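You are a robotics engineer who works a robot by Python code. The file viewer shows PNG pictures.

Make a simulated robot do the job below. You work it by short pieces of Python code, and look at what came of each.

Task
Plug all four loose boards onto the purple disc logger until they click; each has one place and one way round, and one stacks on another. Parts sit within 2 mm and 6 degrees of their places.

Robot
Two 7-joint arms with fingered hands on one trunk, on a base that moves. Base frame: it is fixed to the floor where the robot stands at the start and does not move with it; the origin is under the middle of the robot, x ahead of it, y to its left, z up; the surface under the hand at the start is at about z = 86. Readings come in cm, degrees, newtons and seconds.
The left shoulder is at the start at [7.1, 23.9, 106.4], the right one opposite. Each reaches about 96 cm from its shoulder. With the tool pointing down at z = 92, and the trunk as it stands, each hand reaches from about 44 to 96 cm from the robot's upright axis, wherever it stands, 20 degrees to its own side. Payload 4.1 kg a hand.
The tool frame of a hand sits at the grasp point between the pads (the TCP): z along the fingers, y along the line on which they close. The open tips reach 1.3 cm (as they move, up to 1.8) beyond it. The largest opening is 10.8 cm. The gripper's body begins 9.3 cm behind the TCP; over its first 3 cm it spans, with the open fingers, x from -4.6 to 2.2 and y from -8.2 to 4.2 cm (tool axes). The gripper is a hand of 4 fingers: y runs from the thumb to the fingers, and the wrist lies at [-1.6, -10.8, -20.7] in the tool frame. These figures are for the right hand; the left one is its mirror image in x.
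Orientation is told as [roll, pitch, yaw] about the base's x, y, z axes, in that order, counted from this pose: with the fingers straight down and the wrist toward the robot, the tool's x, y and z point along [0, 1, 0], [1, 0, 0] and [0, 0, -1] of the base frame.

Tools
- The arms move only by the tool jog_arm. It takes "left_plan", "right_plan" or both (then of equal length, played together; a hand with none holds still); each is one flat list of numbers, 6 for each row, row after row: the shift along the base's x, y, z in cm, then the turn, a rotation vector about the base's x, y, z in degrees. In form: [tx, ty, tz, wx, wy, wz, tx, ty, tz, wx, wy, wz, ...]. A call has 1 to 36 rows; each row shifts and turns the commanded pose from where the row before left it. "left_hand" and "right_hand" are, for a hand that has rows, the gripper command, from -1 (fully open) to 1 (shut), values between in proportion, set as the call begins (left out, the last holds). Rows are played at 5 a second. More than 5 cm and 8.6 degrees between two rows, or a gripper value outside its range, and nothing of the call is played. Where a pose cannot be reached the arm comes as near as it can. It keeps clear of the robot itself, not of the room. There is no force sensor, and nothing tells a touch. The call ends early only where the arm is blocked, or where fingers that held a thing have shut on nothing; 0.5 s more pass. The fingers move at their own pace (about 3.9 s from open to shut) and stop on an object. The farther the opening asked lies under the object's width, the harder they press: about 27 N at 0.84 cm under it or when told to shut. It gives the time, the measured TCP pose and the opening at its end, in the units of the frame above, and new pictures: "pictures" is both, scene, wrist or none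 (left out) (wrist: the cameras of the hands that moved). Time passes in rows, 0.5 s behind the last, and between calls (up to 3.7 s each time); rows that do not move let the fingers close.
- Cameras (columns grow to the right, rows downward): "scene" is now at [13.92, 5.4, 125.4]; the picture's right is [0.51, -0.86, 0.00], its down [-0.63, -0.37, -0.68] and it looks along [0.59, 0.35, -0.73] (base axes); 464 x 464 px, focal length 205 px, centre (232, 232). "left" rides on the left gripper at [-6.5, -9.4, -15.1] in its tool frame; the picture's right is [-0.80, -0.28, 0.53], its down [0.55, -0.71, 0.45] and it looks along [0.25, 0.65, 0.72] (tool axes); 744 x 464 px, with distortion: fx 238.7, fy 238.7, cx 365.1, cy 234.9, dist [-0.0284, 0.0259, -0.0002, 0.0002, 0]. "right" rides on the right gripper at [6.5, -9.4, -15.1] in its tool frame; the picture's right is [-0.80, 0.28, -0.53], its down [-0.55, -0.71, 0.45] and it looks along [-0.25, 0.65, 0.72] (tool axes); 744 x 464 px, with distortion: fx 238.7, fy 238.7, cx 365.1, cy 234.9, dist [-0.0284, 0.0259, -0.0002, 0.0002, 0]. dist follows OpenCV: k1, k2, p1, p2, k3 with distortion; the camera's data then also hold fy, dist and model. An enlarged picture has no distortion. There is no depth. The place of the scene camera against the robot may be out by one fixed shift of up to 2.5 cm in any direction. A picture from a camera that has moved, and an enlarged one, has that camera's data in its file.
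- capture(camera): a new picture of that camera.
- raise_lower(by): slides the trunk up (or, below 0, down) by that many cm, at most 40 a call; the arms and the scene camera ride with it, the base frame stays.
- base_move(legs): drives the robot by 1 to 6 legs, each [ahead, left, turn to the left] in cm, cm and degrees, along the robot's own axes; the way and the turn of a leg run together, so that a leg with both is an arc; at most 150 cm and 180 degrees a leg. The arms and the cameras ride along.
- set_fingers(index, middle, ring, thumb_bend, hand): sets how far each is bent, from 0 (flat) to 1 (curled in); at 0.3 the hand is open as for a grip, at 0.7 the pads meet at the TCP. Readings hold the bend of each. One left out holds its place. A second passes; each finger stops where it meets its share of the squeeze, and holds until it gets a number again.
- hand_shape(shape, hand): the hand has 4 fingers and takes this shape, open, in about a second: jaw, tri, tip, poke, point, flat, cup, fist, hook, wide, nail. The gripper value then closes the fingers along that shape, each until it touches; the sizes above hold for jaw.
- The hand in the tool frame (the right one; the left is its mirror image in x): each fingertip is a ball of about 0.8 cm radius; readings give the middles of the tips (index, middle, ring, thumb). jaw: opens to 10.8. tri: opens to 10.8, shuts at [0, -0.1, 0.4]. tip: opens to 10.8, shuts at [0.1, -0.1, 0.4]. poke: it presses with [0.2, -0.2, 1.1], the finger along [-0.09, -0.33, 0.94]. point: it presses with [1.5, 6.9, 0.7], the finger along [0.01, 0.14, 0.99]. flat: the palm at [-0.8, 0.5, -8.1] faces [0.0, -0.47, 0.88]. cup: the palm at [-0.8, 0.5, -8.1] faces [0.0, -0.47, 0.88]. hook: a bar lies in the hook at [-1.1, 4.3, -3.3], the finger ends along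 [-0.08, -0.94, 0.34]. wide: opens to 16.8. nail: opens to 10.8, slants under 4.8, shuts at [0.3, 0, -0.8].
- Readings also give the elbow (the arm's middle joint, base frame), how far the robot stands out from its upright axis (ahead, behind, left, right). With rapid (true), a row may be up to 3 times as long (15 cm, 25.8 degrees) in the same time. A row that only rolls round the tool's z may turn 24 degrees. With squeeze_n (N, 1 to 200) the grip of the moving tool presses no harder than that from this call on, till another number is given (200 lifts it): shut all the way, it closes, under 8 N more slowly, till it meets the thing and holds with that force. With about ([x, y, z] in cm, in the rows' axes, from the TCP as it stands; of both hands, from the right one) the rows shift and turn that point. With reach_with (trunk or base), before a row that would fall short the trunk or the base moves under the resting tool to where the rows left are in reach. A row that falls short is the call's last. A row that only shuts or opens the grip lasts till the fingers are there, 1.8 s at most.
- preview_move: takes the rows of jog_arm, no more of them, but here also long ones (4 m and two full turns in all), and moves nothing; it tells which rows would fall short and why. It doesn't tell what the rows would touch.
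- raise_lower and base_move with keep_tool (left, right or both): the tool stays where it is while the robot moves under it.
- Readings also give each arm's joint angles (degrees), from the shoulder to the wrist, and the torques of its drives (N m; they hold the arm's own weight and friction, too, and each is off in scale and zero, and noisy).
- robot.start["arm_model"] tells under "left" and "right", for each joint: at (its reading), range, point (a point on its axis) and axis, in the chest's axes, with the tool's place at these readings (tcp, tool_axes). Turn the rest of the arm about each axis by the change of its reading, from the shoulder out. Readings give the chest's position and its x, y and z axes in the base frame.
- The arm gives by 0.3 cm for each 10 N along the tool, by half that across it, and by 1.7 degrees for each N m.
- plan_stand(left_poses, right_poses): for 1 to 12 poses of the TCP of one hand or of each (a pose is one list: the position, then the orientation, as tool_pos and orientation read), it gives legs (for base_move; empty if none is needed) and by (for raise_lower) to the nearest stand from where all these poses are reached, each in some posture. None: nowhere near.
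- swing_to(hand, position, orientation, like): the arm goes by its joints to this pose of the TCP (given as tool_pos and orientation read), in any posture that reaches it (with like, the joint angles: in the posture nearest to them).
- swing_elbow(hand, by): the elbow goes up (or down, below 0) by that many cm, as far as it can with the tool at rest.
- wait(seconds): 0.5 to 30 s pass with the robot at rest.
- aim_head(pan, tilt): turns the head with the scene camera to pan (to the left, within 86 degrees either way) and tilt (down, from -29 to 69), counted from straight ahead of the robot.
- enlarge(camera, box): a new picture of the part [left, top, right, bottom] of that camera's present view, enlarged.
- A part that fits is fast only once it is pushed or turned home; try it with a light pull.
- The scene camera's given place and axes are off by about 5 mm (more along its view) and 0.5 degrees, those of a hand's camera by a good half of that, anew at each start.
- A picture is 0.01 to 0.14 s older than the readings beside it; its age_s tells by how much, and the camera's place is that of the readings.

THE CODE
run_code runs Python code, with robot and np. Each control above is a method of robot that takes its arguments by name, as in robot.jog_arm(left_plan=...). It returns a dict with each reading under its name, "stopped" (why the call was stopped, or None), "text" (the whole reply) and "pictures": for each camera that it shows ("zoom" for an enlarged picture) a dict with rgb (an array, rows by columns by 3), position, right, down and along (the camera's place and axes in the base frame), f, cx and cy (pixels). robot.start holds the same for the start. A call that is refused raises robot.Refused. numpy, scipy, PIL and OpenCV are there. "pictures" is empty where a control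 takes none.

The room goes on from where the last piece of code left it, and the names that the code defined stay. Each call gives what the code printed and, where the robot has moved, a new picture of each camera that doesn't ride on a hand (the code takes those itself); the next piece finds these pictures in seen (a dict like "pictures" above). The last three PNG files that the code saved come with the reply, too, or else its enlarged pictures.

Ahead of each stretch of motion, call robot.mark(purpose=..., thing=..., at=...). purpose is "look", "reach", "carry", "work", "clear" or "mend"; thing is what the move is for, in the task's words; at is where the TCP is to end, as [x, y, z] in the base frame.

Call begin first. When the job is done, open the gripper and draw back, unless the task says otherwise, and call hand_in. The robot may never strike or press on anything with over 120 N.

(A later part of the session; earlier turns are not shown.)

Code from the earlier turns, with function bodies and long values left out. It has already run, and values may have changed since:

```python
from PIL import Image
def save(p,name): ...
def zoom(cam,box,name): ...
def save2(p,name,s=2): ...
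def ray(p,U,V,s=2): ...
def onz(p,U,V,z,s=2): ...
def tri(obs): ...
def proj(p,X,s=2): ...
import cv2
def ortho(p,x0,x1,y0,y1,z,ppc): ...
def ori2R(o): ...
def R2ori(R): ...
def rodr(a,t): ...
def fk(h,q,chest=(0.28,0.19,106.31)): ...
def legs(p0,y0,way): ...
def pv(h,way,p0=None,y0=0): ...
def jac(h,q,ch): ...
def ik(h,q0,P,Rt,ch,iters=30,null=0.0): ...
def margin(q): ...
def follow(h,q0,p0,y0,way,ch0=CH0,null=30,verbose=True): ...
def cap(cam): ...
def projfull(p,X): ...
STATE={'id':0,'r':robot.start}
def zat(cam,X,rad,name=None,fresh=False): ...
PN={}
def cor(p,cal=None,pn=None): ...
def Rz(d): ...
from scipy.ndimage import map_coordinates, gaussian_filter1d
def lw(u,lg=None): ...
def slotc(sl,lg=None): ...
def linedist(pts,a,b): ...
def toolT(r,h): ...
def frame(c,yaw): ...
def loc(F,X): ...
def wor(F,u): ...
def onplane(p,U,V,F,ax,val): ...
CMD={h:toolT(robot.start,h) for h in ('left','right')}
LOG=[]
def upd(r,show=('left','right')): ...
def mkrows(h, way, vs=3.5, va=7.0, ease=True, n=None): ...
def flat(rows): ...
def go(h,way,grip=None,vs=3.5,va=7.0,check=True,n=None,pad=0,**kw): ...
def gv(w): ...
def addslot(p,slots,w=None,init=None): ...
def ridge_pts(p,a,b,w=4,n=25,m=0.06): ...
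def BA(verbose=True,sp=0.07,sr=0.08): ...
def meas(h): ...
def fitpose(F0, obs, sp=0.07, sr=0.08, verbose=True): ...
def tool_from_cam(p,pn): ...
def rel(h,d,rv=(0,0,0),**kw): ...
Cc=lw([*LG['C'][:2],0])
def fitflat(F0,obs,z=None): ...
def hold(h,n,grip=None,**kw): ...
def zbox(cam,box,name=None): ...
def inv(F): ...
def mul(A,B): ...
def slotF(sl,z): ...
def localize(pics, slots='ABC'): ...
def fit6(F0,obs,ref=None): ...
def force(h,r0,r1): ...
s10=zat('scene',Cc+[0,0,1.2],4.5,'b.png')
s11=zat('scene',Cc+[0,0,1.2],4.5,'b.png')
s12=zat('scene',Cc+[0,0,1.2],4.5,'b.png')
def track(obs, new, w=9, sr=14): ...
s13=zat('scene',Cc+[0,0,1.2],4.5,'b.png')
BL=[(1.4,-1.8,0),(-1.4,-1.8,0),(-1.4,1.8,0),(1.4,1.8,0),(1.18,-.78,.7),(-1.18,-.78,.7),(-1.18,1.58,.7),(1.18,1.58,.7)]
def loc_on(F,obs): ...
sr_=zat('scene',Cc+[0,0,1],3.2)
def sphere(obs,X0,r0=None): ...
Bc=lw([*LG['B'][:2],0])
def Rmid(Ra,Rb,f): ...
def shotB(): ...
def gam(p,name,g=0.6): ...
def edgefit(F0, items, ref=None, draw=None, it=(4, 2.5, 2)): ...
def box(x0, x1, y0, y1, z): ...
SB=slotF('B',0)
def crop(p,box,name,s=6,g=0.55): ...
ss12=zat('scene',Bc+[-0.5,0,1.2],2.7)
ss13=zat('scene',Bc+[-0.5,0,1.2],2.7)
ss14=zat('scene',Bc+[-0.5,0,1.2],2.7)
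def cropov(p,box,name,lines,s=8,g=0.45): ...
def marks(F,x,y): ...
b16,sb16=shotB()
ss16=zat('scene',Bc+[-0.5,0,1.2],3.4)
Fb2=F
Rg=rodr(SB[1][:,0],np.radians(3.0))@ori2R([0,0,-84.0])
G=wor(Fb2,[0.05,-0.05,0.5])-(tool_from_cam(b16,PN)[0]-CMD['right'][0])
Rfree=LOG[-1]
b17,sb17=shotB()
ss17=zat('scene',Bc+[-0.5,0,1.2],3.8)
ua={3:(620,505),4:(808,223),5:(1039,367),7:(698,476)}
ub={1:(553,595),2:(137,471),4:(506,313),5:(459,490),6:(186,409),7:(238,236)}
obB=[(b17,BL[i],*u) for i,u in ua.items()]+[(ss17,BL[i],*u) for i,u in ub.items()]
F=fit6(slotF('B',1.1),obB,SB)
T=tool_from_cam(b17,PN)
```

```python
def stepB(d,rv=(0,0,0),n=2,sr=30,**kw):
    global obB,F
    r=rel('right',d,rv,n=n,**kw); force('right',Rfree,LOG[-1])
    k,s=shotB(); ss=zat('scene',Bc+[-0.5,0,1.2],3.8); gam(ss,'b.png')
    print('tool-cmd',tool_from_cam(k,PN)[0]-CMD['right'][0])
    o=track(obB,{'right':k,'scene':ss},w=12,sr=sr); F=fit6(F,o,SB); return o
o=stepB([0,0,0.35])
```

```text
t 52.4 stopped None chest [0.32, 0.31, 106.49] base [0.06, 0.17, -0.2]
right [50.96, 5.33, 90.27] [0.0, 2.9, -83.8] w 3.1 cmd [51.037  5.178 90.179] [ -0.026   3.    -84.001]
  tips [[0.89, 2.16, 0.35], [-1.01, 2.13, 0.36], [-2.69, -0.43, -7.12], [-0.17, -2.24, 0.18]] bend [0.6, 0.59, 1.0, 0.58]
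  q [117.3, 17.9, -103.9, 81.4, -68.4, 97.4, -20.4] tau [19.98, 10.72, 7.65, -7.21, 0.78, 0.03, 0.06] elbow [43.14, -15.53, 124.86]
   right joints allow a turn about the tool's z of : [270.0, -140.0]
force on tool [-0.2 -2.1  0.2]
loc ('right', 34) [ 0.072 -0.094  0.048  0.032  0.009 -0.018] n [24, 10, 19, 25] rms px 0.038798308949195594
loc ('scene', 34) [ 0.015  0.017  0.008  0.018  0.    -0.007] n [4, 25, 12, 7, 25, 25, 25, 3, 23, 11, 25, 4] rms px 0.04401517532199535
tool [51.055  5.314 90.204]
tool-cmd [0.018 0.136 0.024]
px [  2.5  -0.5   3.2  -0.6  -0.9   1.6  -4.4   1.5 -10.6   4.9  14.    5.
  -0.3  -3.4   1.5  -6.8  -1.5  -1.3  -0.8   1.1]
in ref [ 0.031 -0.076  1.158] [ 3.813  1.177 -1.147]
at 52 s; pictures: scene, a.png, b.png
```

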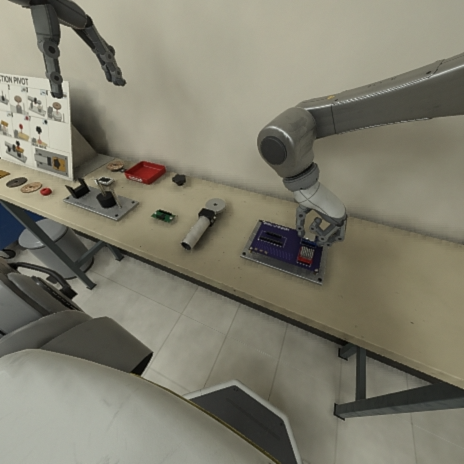

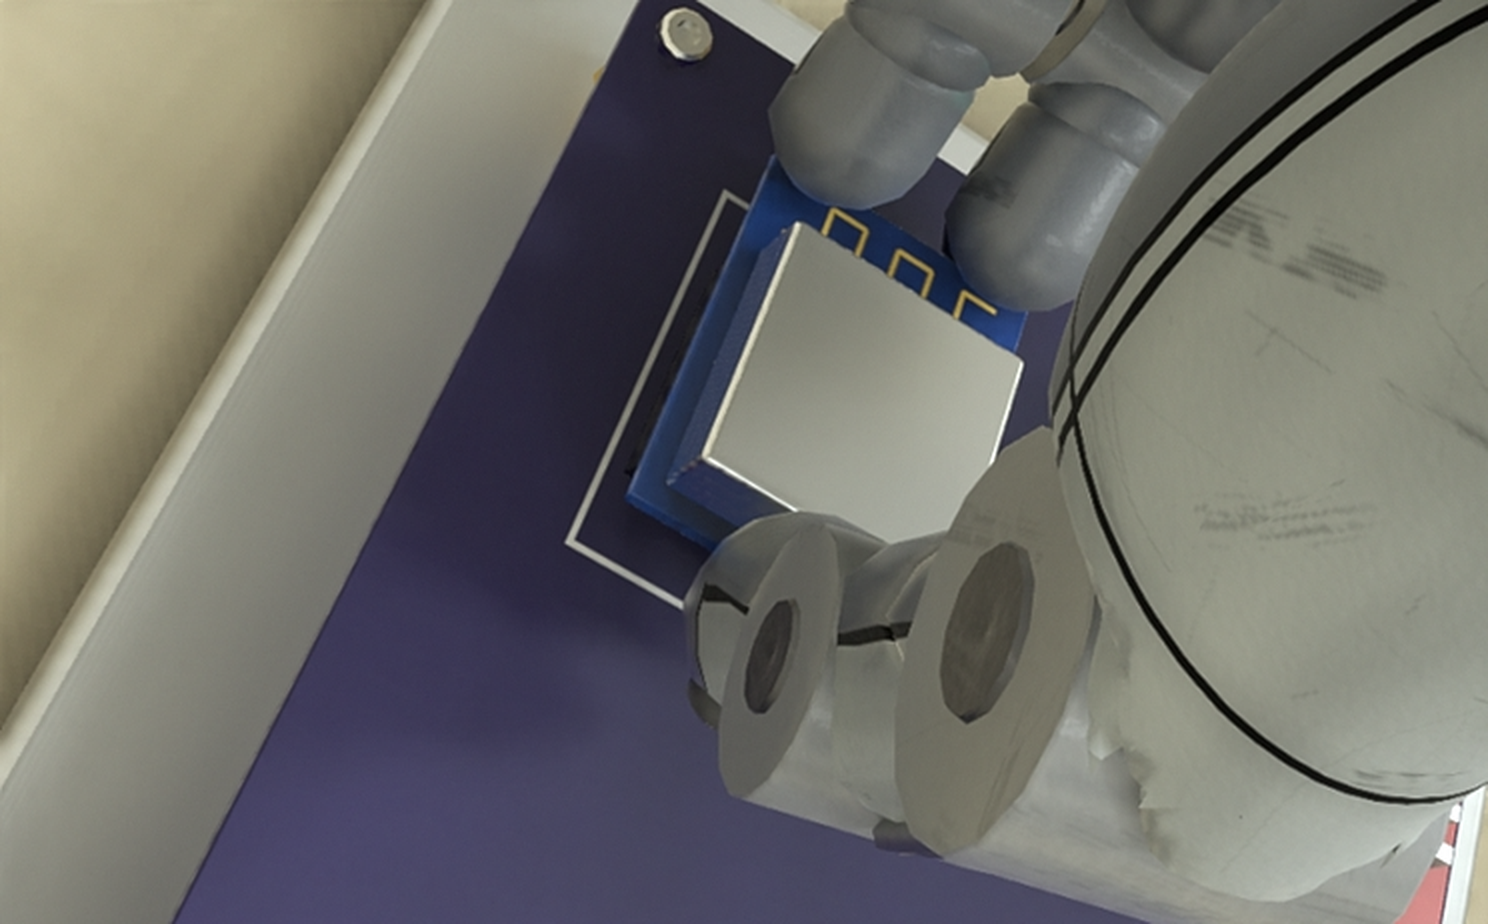

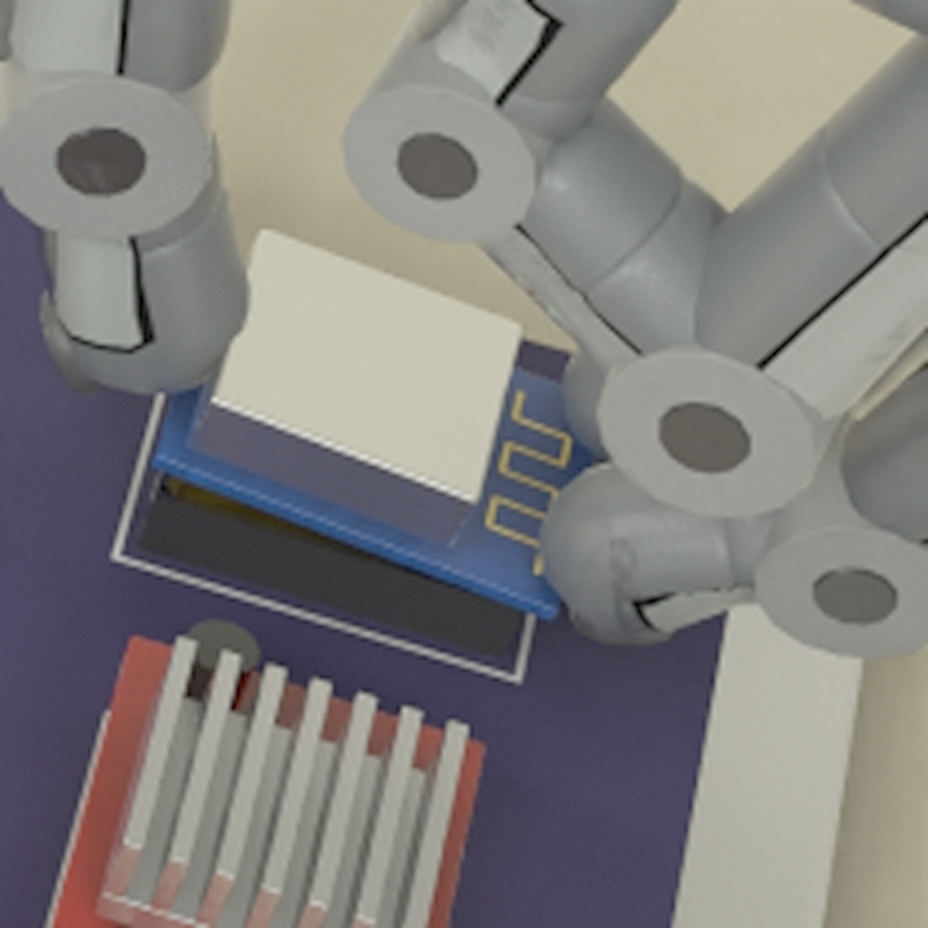

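```python
def rect(p,F,x,ys,zs):
    Y,Z=np.meshgrid(ys,zs); uv=proj(cor(p),wor(F,np.stack([np.full_like(Y,x),Y,Z],-1)),1)-.5
    return cv2.remap(p['rgb'],uv[...,0].astype(np.float32),uv[...,1].astype(np.float32),cv2.INTER_CUBIC)
PN.pop(('scene',sr_['sid']),None); localize([sr_],'BC')
sC=zat('scene',Cc+[-1,0,0.8],2.7)
ys=np.arange(1.3,-1.3,-.01); zs=np.arange(1.35,0.55,-.004); ims=[]
for nm,p,sl,x in [('red10',s10,'C',-2),('red20',s11,'C',-2),('red30',s12,'C',-2),('redpull',s13,'C',-2),('redfree',sr_,'C',-2),('rednow',sC,'C',-2),('b8N',ss12,'B',-1.4),('b27',ss13,'B',-1.4),('b41',ss14,'B',-1.4),('btilt',ss16,'B',-1.38)]:
    im=rect(p,slotF(sl,0),x,ys,zs); ims.append(im.copy()); ch=im[...,0 if sl=='C' else 2].astype(float); out=[]
    for j in range(20,240,40):
        pr=ch[:,j:j+40].mean(1); g=gaussian_filter1d(pr,4,order=1); out.append((ys[j+20],zs[g.argmin()]))
    out=np.array(out); c=np.polyfit(out[:,0],out[:,1],1); print(nm,'bottom edge z',round(c[1],3),'slope deg',round(np.degrees(c[0]),2))
    cv2.putText(ims[-1],nm,(2,190),0,0.5,(255,255,0),1)
Image.fromarray(np.vstack([np.hstack(ims[:5]),np.hstack(ims[5:])])).save('a.png')
```

```text
loc ('scene', 16) [ 0.022  0.044 -0.003  0.065 -0.019  0.028] n [14, 25, 8, 3, 25, 4] rms px 0.06658278225499698
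red10 bottom edge z 0.922 slope deg 1.8
red20 bottom edge z 0.875 slope deg 1.28
red30 bottom edge z 0.859 slope deg 1.46
redpull bottom edge z 0.903 slope deg 1.1
redfree bottom edge z 0.912 slope deg 0.23
rednow bottom edge z 0.915 slope deg 0.08
b8N bottom edge z 0.928 slope deg 1.69
b27 bottom edge z 0.891 slope deg 1.95
b41 bottom edge z 0.891 slope deg 2.26
btilt bottom edge z 1.041 slope deg 5.73
at 52 s; pictures: a.png
```

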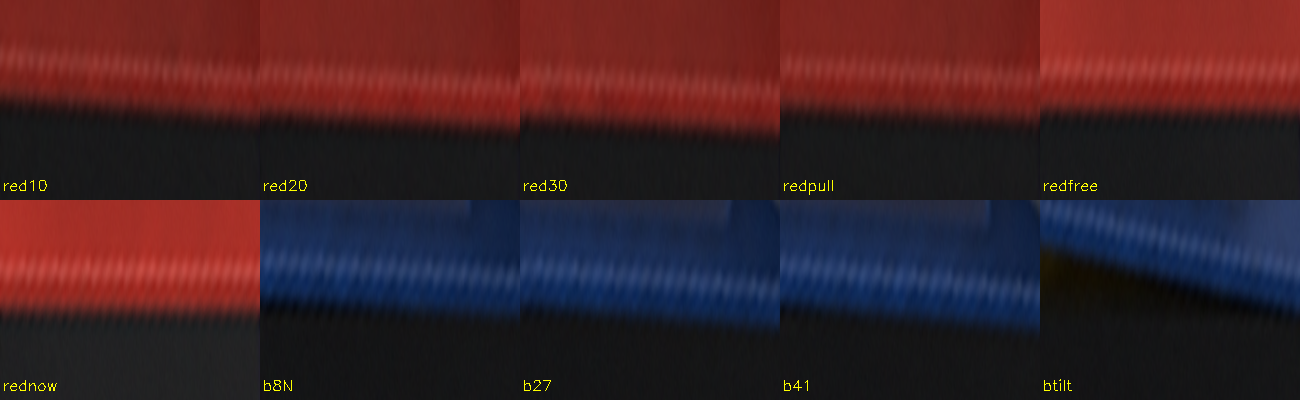

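```python
def edgez(p,F,x,ch,half=1.1,zr=(1.35,0.55)):
    ys=np.arange(half,-half,-.01); zs=np.arange(zr[0],zr[1],-.004); im=rect(p,F,x,ys,zs); c=im[...,ch].astype(float); out=[]
    for j in range(0,len(ys)-39,30):
        g=gaussian_filter1d(c[:,j:j+40].mean(1),4,order=1); out.append((ys[j+20],zs[g.argmin()]))
    out=np.array(out); c=np.polyfit(out[:,0],out[:,1],1); print('bottom edge z',round(c[1],3),'slope deg',round(np.degrees(c[0]),2))
robot.mark(purpose='work',thing='blue board',at=[51.0,5.3,90.0])
P,Rc=CMD['right']; Rn=rodr(SB[1][:,0],np.radians(-1.0))@ori2R([0,0,-83.5])
r=go('right',[(P+[-0.03,0.17,-0.3],Rn),(P+[-0.03,0.17,-1.0],Rn)],n=6,vs=.25,va=2); force('right',Rfree,LOG[-1])
b19,sb19=shotB(); ss19=zat('scene',Bc+[-0.5,0,1.2],3.0); gam(ss19,'b.png'); edgez(ss19,SB,-1.4,2)
```

```text
t 53.9 stopped None chest [0.24, 0.13, 106.53] base [0.06, 0.17, -0.2]
right [50.89, 5.31, 89.96] [0.2, -1.4, -83.7] w 3.2 cmd [51.007  5.348 89.179] [  0.   -1.  -83.5]
  tips [[0.89, 2.16, 0.35], [-0.95, 2.34, 0.29], [-2.8, -0.55, -6.77], [-0.17, -2.24, 0.18]] bend [0.6, 0.6, 1.0, 0.58]
  q [117.9, 14.8, -105.2, 79.0, -68.6, 100.1, -20.5] tau [12.15, 4.84, 5.04, -3.64, 1.59, -2.48, -0.12] elbow [42.98, -13.39, 124.56]
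   right joints allow a turn about the tool's z of : [260.0, -150.0]
force on tool [ 2.4 -4.9 20.9]
loc ('right', 35) [-0.023 -0.02  -0.043 -0.017 -0.043  0.003] n [18, 9, 18, 25] rms px 0.05917217550818041
loc ('scene', 35) [-0.008  0.032 -0.013  0.041  0.002 -0.025] n [3, 25, 11, 7, 25, 25, 25, 24, 10, 25, 4] rms px 0.0525456534533618
tool [51.011  5.426 89.978]
bottom edge z 1.026 slope deg 7.04
at 54 s; pictures: scene, a.png, b.png
```

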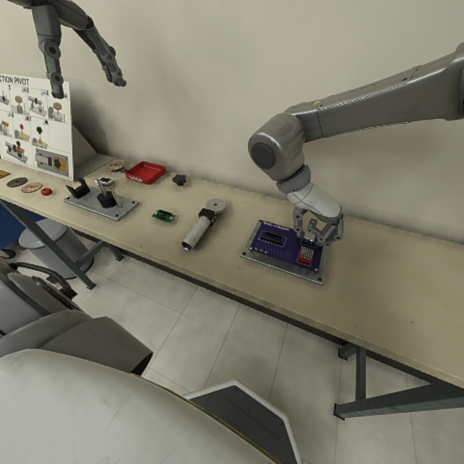

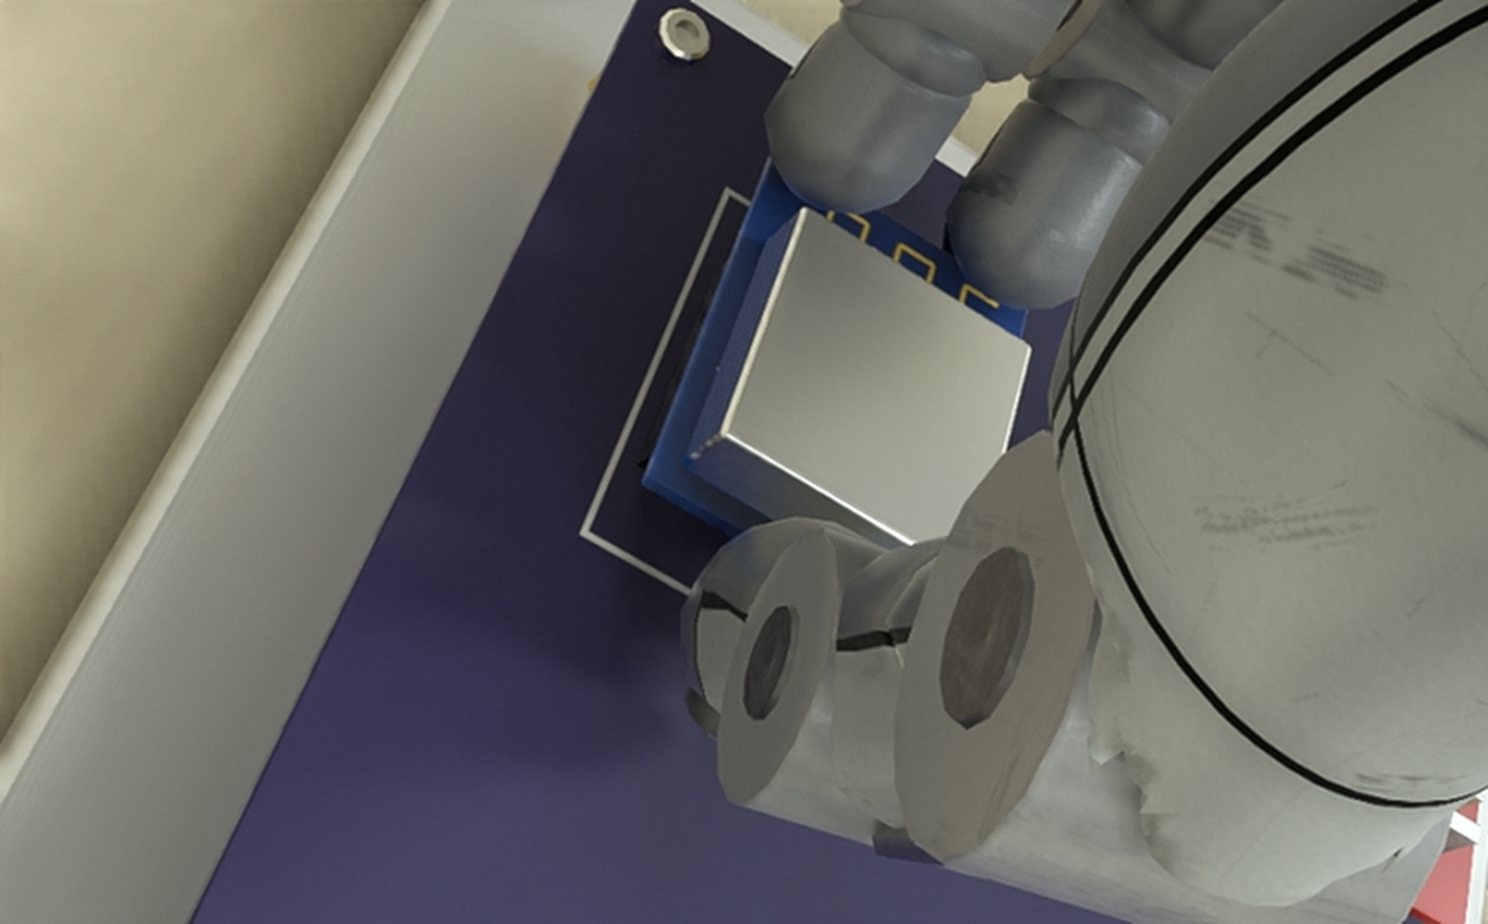

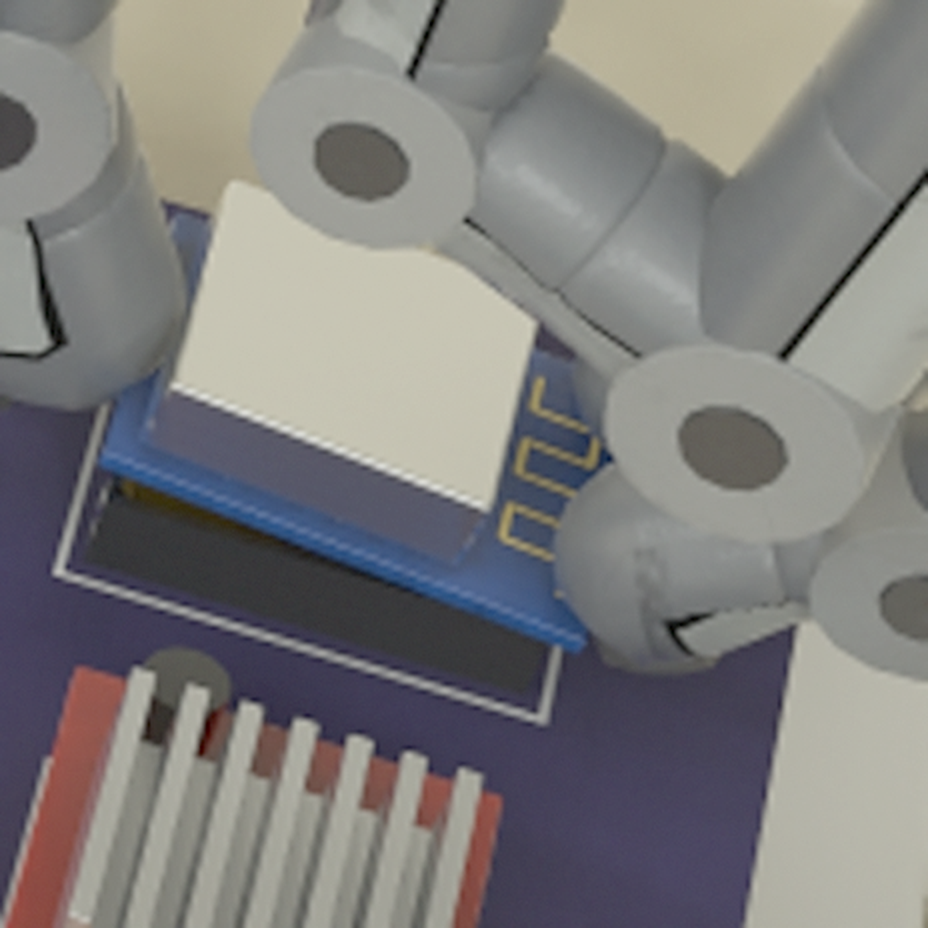

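```python
robot.mark(purpose='mend',thing='blue board',at=[50.9,5.7,91.0])
P,Rc=CMD['right']; Rp=rodr(SB[1][:,0],np.radians(-3.0))@ori2R([0,0,-83.5])
r=go('right',[([P[0],P[1],90.05],None)],grip=gv(3.9),n=2)
Gp=wor(SB,[0.03,0.35,3.6])
r=go('right',[([P[0],P[1],91.0],None),(Gp,Rp)],n=3)
r=hold('right',5,grip=gv(0.25),squeeze_n=20); Rfree=LOG[-1]
b20,sb20=shotB(); ss20=zat('scene',Bc+[-0.5,0,1.6],3.4); gam(ss20,'b.png'); edgez(ss20,SB,-1.4,2)
print(loc(SB,wor(tool_from_cam(b20,PN),STATE['r']['right_fingertips'])))
```

```text
t 54.8 stopped None chest [0.4, 0.28, 106.44] base [0.06, 0.18, -0.2]
right [50.98, 5.65, 90.09] [-0.1, -1.0, -83.7] w 3.59 cmd [51.007  5.348 90.05 ] [  0.   -1.  -83.5]
  tips [[1.03, 2.73, 0.54], [-1.02, 2.85, 0.51], [-2.71, -0.81, -5.95], [-0.25, -2.86, 0.48]] bend [0.55, 0.55, 0.95, 0.57]
  q [118.0, 14.9, -104.9, 79.0, -68.4, 100.2, -20.7] tau [19.83, 11.53, 7.87, -6.5, 0.62, 0.62, 0.25] elbow [42.88, -13.36, 124.7]
   right joints allow a turn about the tool's z of : [260.0, -150.0]
t 55.9 stopped None chest [0.4, 0.28, 106.46] base [0.06, 0.17, -0.2]
right [50.94, 5.8, 91.82] [0.0, -2.7, -83.7] w 3.72 cmd [50.96   5.64  91.817] [  0.   -3.  -83.5]
  tips [[1.03, 2.73, 0.54], [-0.94, 2.63, 0.44], [-2.71, -0.81, -5.95], [-0.16, -2.75, 0.32]] bend [0.55, 0.55, 0.95, 0.56]
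  q [119.5, 14.6, -104.6, 77.9, -67.6, 102.6, -21.6] tau [20.67, 11.92, 7.81, -6.42, 0.61, 0.77, 0.08] elbow [42.32, -13.26, 125.55]
   right joints allow a turn about the tool's z of : [260.0, -150.0]
t 58.0 stopped None chest [0.4, 0.27, 106.46] base [0.06, 0.17, -0.2]
right [50.96, 5.85, 91.84] [0.0, -2.7, -83.7] w 0.43 cmd [50.96   5.64  91.817] [  0.   -3.  -83.5]
  tips [[0.88, 0.89, 0.35], [-1.0, 0.98, 0.43], [-2.71, -0.81, -5.95], [0.13, -1.05, 0.3]] bend [0.69, 0.69, 0.95, 0.69]
  q [119.5, 14.5, -104.5, 77.8, -67.7, 102.7, -21.6] tau [20.5, 11.7, 7.41, -6.87, 0.61, 0.72, 0.13] elbow [42.37, -13.06, 125.45]
   right joints allow a turn about the tool's z of : [260.0, -150.0]
loc ('right', 38) [ 0.027  0.017  0.071 -0.079 -0.173  0.147] n [22, 25, 5, 22, 23, 25] rms px 0.049050553898770284
loc ('scene', 38) [-0.002  0.028 -0.     0.03   0.    -0.019] n [3, 25, 10, 7, 25, 25, 25, 4, 25, 10, 25, 4] rms px 0.04828190296578058
tool [50.917  5.842 91.809]
bottom edge z 1.028 slope deg 3.98
[[ 0.888 -0.353  3.285]
 [-0.992 -0.44   3.204]
 [-2.715  1.644  9.491]
 [ 0.144  1.59   3.245]]
at 58 s; pictures: scene, a.png, b.png
```

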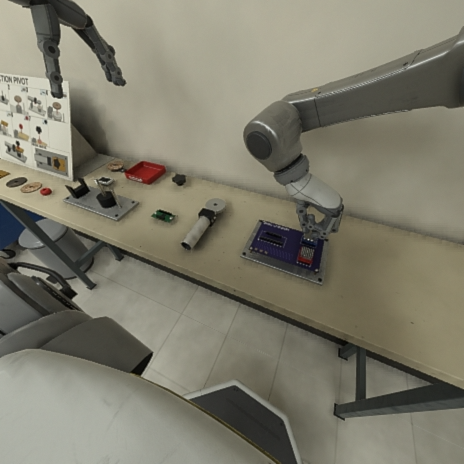

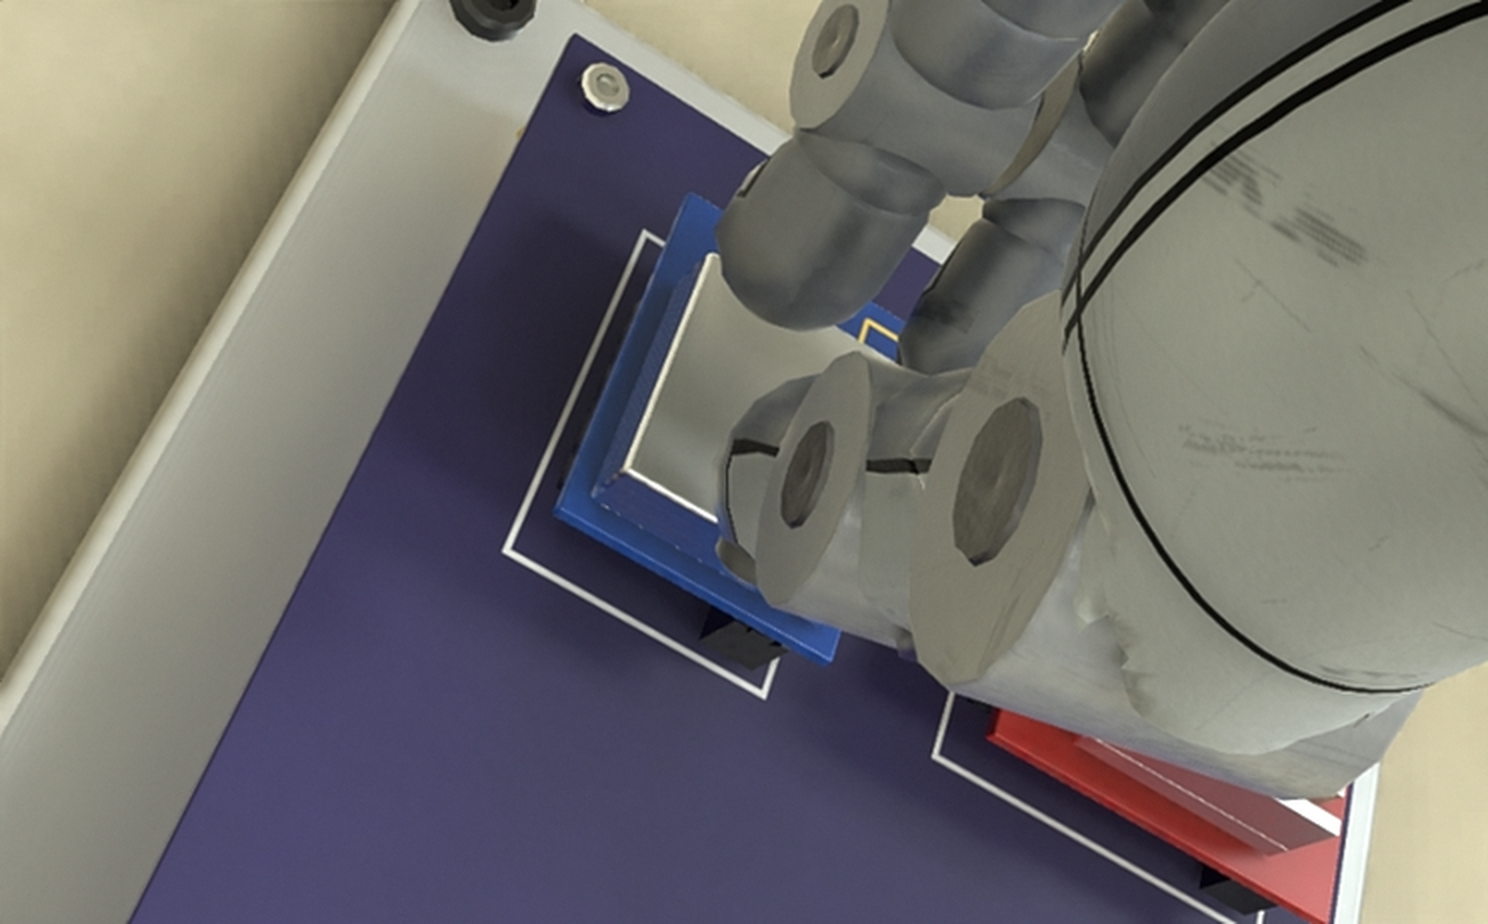

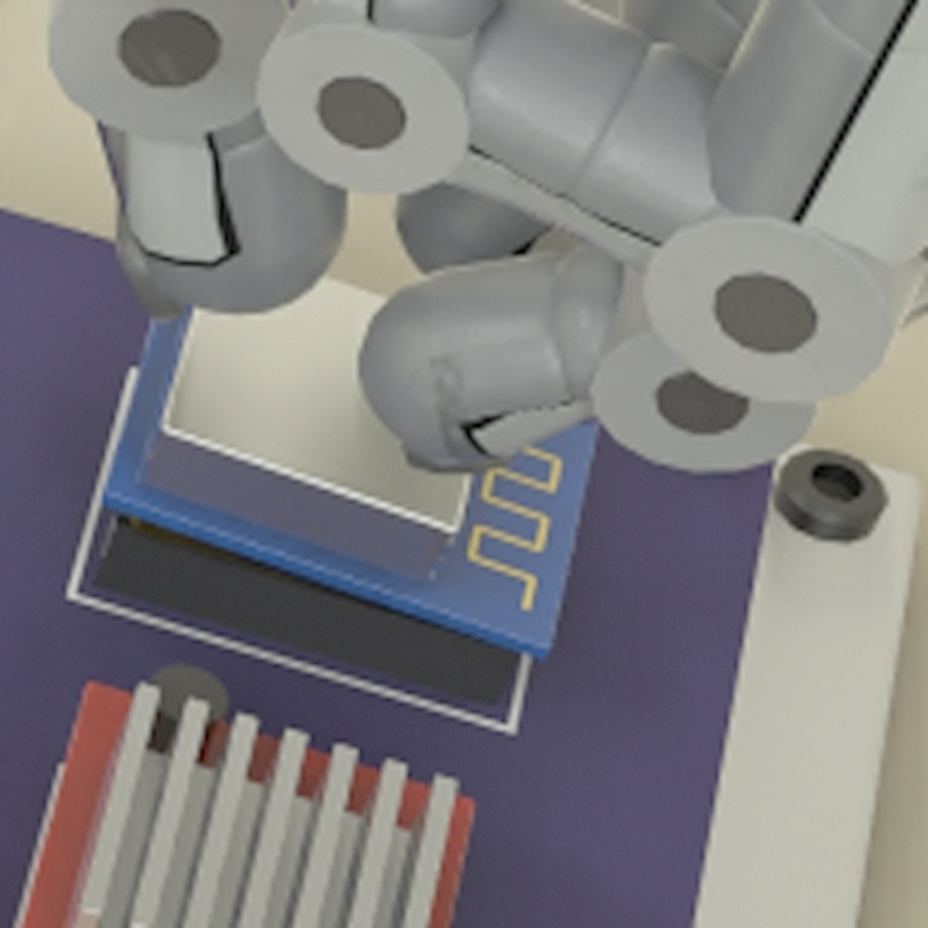

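```python
robot.mark(purpose='work',thing='blue board',at=[51.0,5.5,91.1])
P=CMD['right'][0].copy(); d=Rz(6.5)@[0.04,-0.3,0]
r=go('right',[(P+d+[0,0,-0.4],None),(P+d+[0,0,-1.5],None)],n=6); force('right',Rfree,LOG[-1])
b21,sb21=shotB(); ss21=zat('scene',Bc+[-0.5,0,1.6],3.4); gam(ss21,'b.png'); edgez(ss21,SB,-1.4,2)
print(loc(SB,wor(tool_from_cam(b21,PN),STATE['r']['right_fingertips'])))
```

```text
t 59.7 stopped None chest [0.1, 0.5, 106.46] base [0.06, 0.18, -0.2]
right [50.98, 5.56, 90.98] [0.5, -2.6, -83.6] w 0.32 cmd [51.034  5.347 90.317] [  0.   -3.  -83.5]
  tips [[1.0, 0.5, 0.29], [-0.97, 0.57, 0.32], [-2.78, -0.84, -6.36], [0.1, -0.8, 0.33]] bend [0.71, 0.71, 0.97, 0.69]
  q [119.4, 14.5, -105.7, 78.2, -67.7, 101.2, -21.6] tau [10.95, 10.13, 0.45, -3.36, -0.66, 0.32, 0.14] elbow [42.42, -13.02, 125.69]
   right joints allow a turn about the tool's z of : [260.0, -150.0]
force on tool [-2.5  9.2 20.3]
loc ('right', 39) [-0.056  0.032  0.114 -0.059 -0.153  0.122] n [17, 25, 5, 20, 20, 25] rms px 0.04015472845953108
loc ('scene', 39) [ 0.036  0.008 -0.007  0.013  0.001  0.022] n [4, 25, 8, 7, 25, 25, 25, 3, 25, 7, 3, 25, 4] rms px 0.03518640134215911
tool [51.033  5.645 91.145]
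bottom edge z 1.024 slope deg -2.92
[[ 1.105 -0.167  2.671]
 [-0.865 -0.234  2.623]
 [-2.742  1.473  9.215]
 [ 0.209  1.131  2.564]]
at 60 s; pictures: scene, a.png, b.png
```

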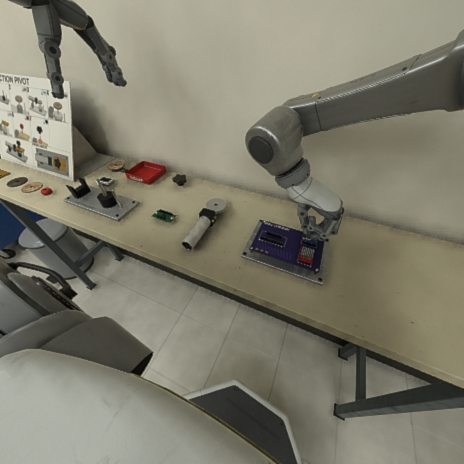

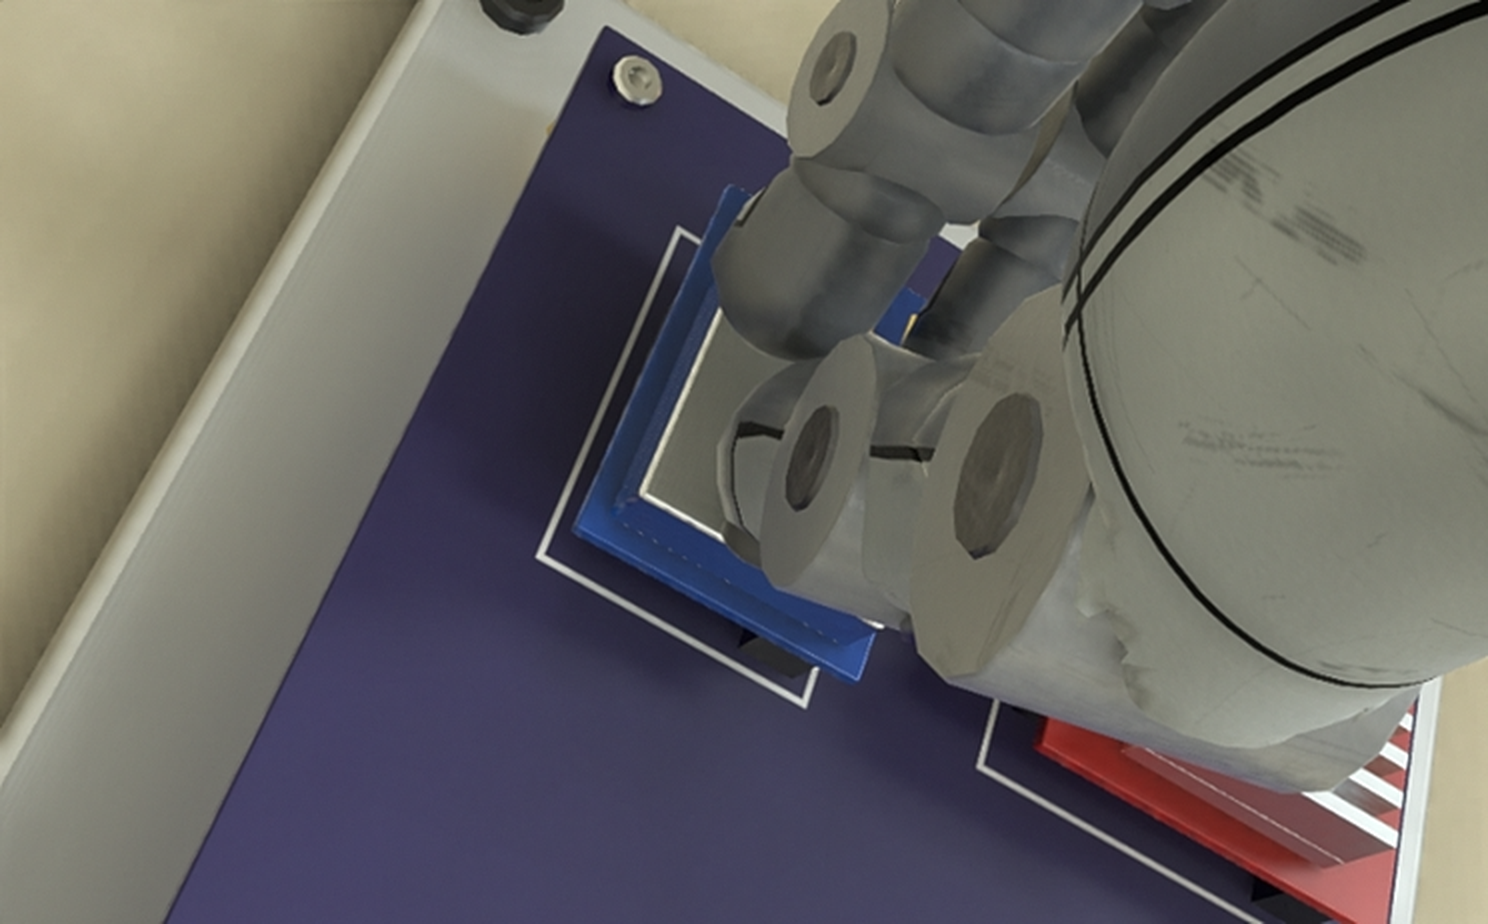

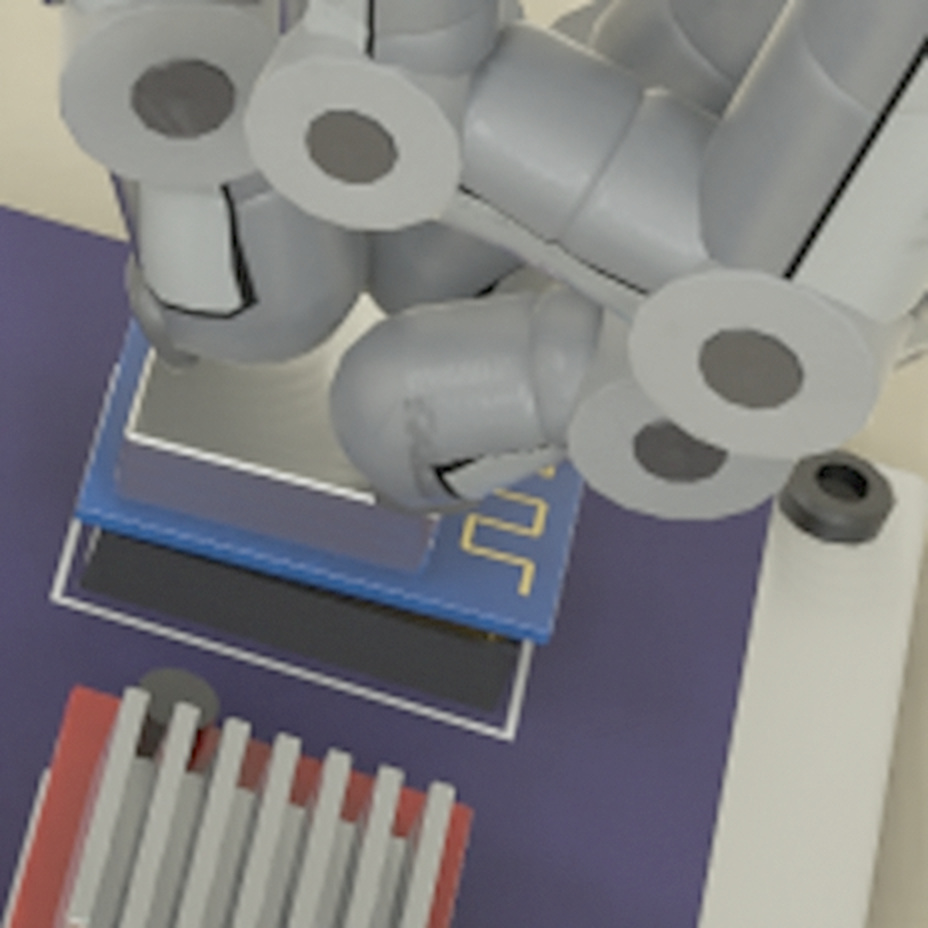

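```python
r=rel('right',[0,0.15,-0.35],SB[1][:,0]*6.0,n=4); force('right',Rfree,LOG[-1])
b22,sb22=shotB(); ss22=zat('scene',Bc+[-0.5,0,1.6],3.4); gam(ss22,'b.png'); edgez(ss22,SB,-1.4,2)
print(loc(SB,wor(tool_from_cam(b22,PN),STATE['r']['right_fingertips'])))
```

```text
t 60.8 stopped None chest [0.1, 0.26, 106.54] base [0.06, 0.16, -0.2]
right [50.96, 5.35, 91.13] [0.2, 2.8, -83.9] w 0.14 cmd [51.034  5.497 89.967] [ -0.    3.  -83.5]
  tips [[1.0, 0.5, 0.29], [-1.04, 0.74, 0.27], [-2.63, -0.7, -6.29], [0.07, -0.95, 0.46]] bend [0.71, 0.71, 0.97, 0.7]
  q [118.2, 18.0, -104.0, 81.0, -67.8, 97.6, -20.9] tau [9.7, 4.47, 2.88, -2.92, 0.35, -2.02, -0.19] elbow [43.18, -15.28, 125.57]
   right joints allow a turn about the tool's z of : [270.0, -140.0]
force on tool [-0.3 -1.5 28.1]
loc ('right', 40) [ 0.025  0.085 -0.018  0.004 -0.087  0.128] n [19, 25, 7, 20, 25, 25] rms px 0.1096173829818981
loc ('scene', 40) [-0.01   0.03  -0.015  0.038  0.008 -0.014] n [5, 25, 7, 7, 25, 25, 25, 3, 25, 7, 3, 25, 4] rms px 0.05027150804863502
tool [51.034  5.373 91.061]
bottom edge z 0.932 slope deg -2.37
[[ 1.072 -0.416  2.536]
 [-0.97  -0.641  2.53 ]
 [-2.597  0.484  9.143]
 [ 0.153  1.048  2.432]]
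at 61 s; pictures: scene, a.png, b.png
```

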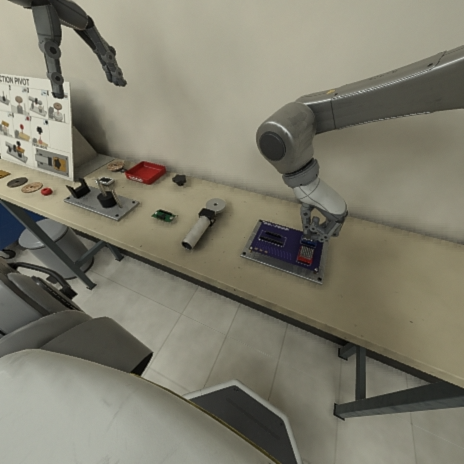

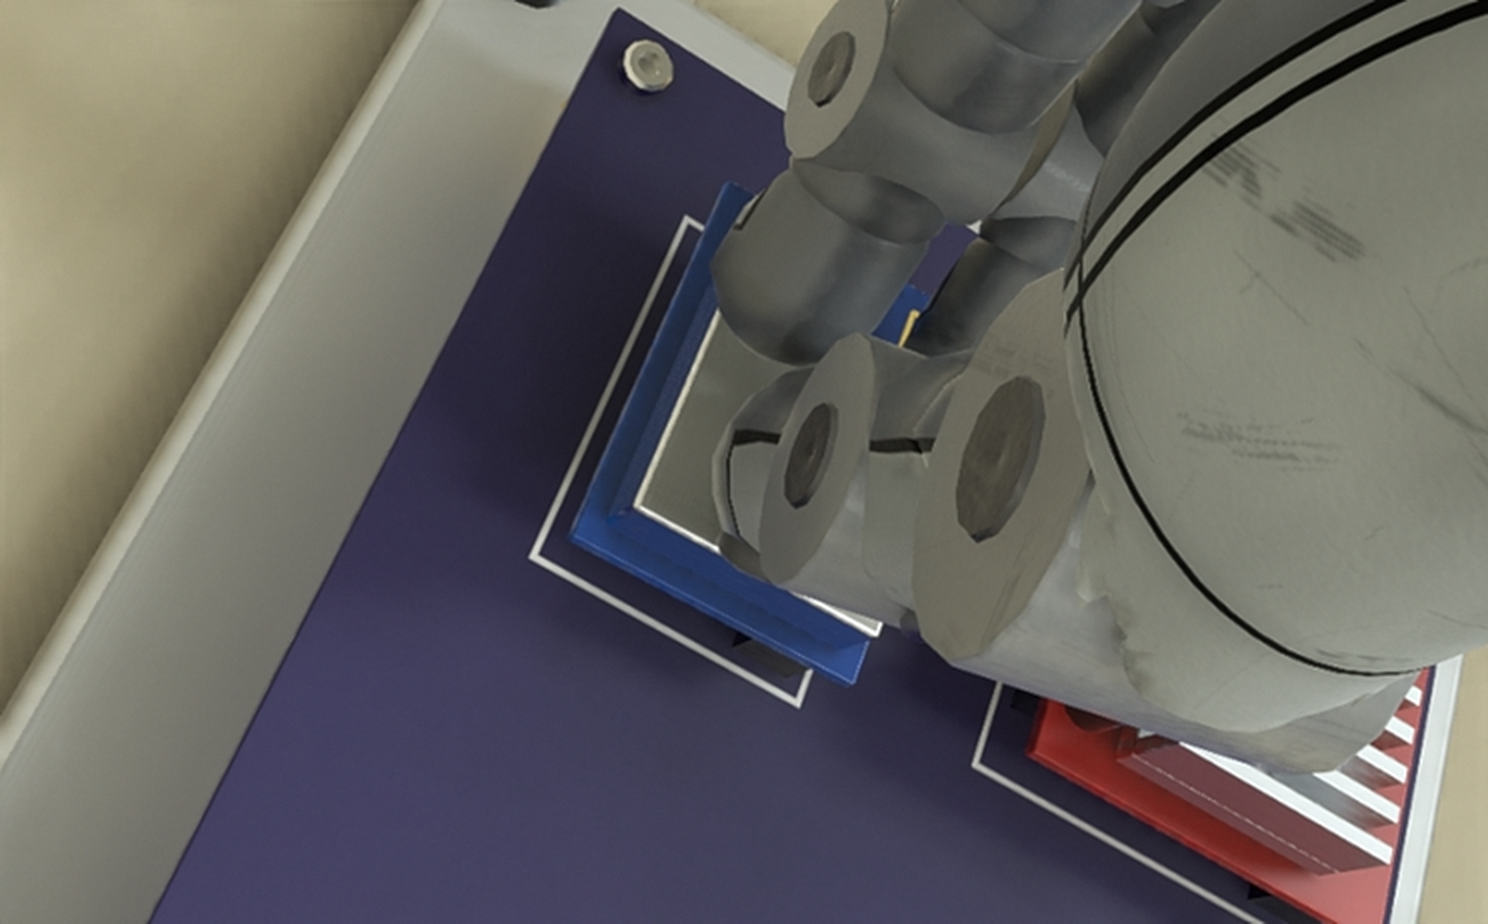

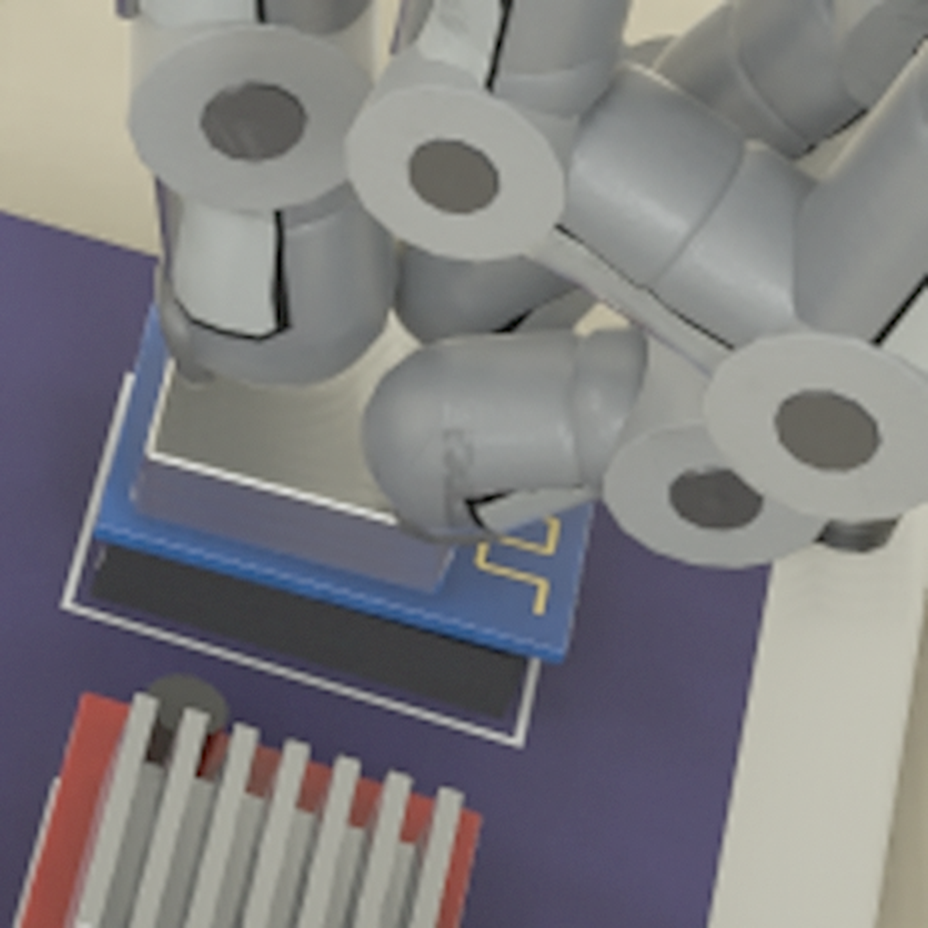

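```python
r=rel('right',[0,-0.15,-0.12],SB[1][:,0]*4.0,n=3); force('right',Rfree,LOG[-1])
b23,sb23=shotB(); ss23=zat('scene',Bc+[-0.5,0,1.6],3.4); gam(ss23,'b.png'); edgez(ss23,SB,-1.4,2)
print(loc(SB,wor(tool_from_cam(b23,PN),STATE['r']['right_fingertips'])))
```

```text
t 61.8 stopped None chest [0.17, 0.17, 106.45] base [0.06, 0.17, -0.2]
right [50.95, 5.09, 90.94] [0.7, 6.7, -83.7] w 0.43 cmd [51.034  5.347 89.847] [ -0.001   7.    -83.5  ]
  tips [[0.85, 0.39, 0.22], [-1.08, 0.51, 0.21], [-2.63, -0.76, -6.18], [-0.01, -0.78, 0.18]] bend [0.72, 0.71, 0.96, 0.69]
  q [117.3, 20.7, -102.9, 83.8, -68.4, 94.7, -20.0] tau [9.05, 1.67, 4.63, -1.97, 1.59, -3.38, -0.38] elbow [43.31, -17.27, 125.69]
   right joints allow a turn about the tool's z of : [280.0, -130.0]
force on tool [ 3.4 -9.1 31.5]
loc ('right', 41) [ 0.009  0.044  0.096 -0.126 -0.158  0.132] n [25, 25, 3, 19, 25, 25] rms px 0.05879460313539246
loc ('scene', 41) [-0.002  0.02  -0.017  0.021  0.004 -0.002] n [4, 25, 7, 7, 25, 25, 25, 4, 22, 7, 25, 4] rms px 0.03446429149343768
tool [51.041  5.125 90.93 ]
bottom edge z 0.864 slope deg -0.38
[[ 0.904 -0.537  2.461]
 [-1.026 -0.647  2.428]
 [-2.669 -0.128  8.9  ]
 [ 0.048  0.625  2.626]]
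at 62 s; pictures: scene, a.png, b.png
```

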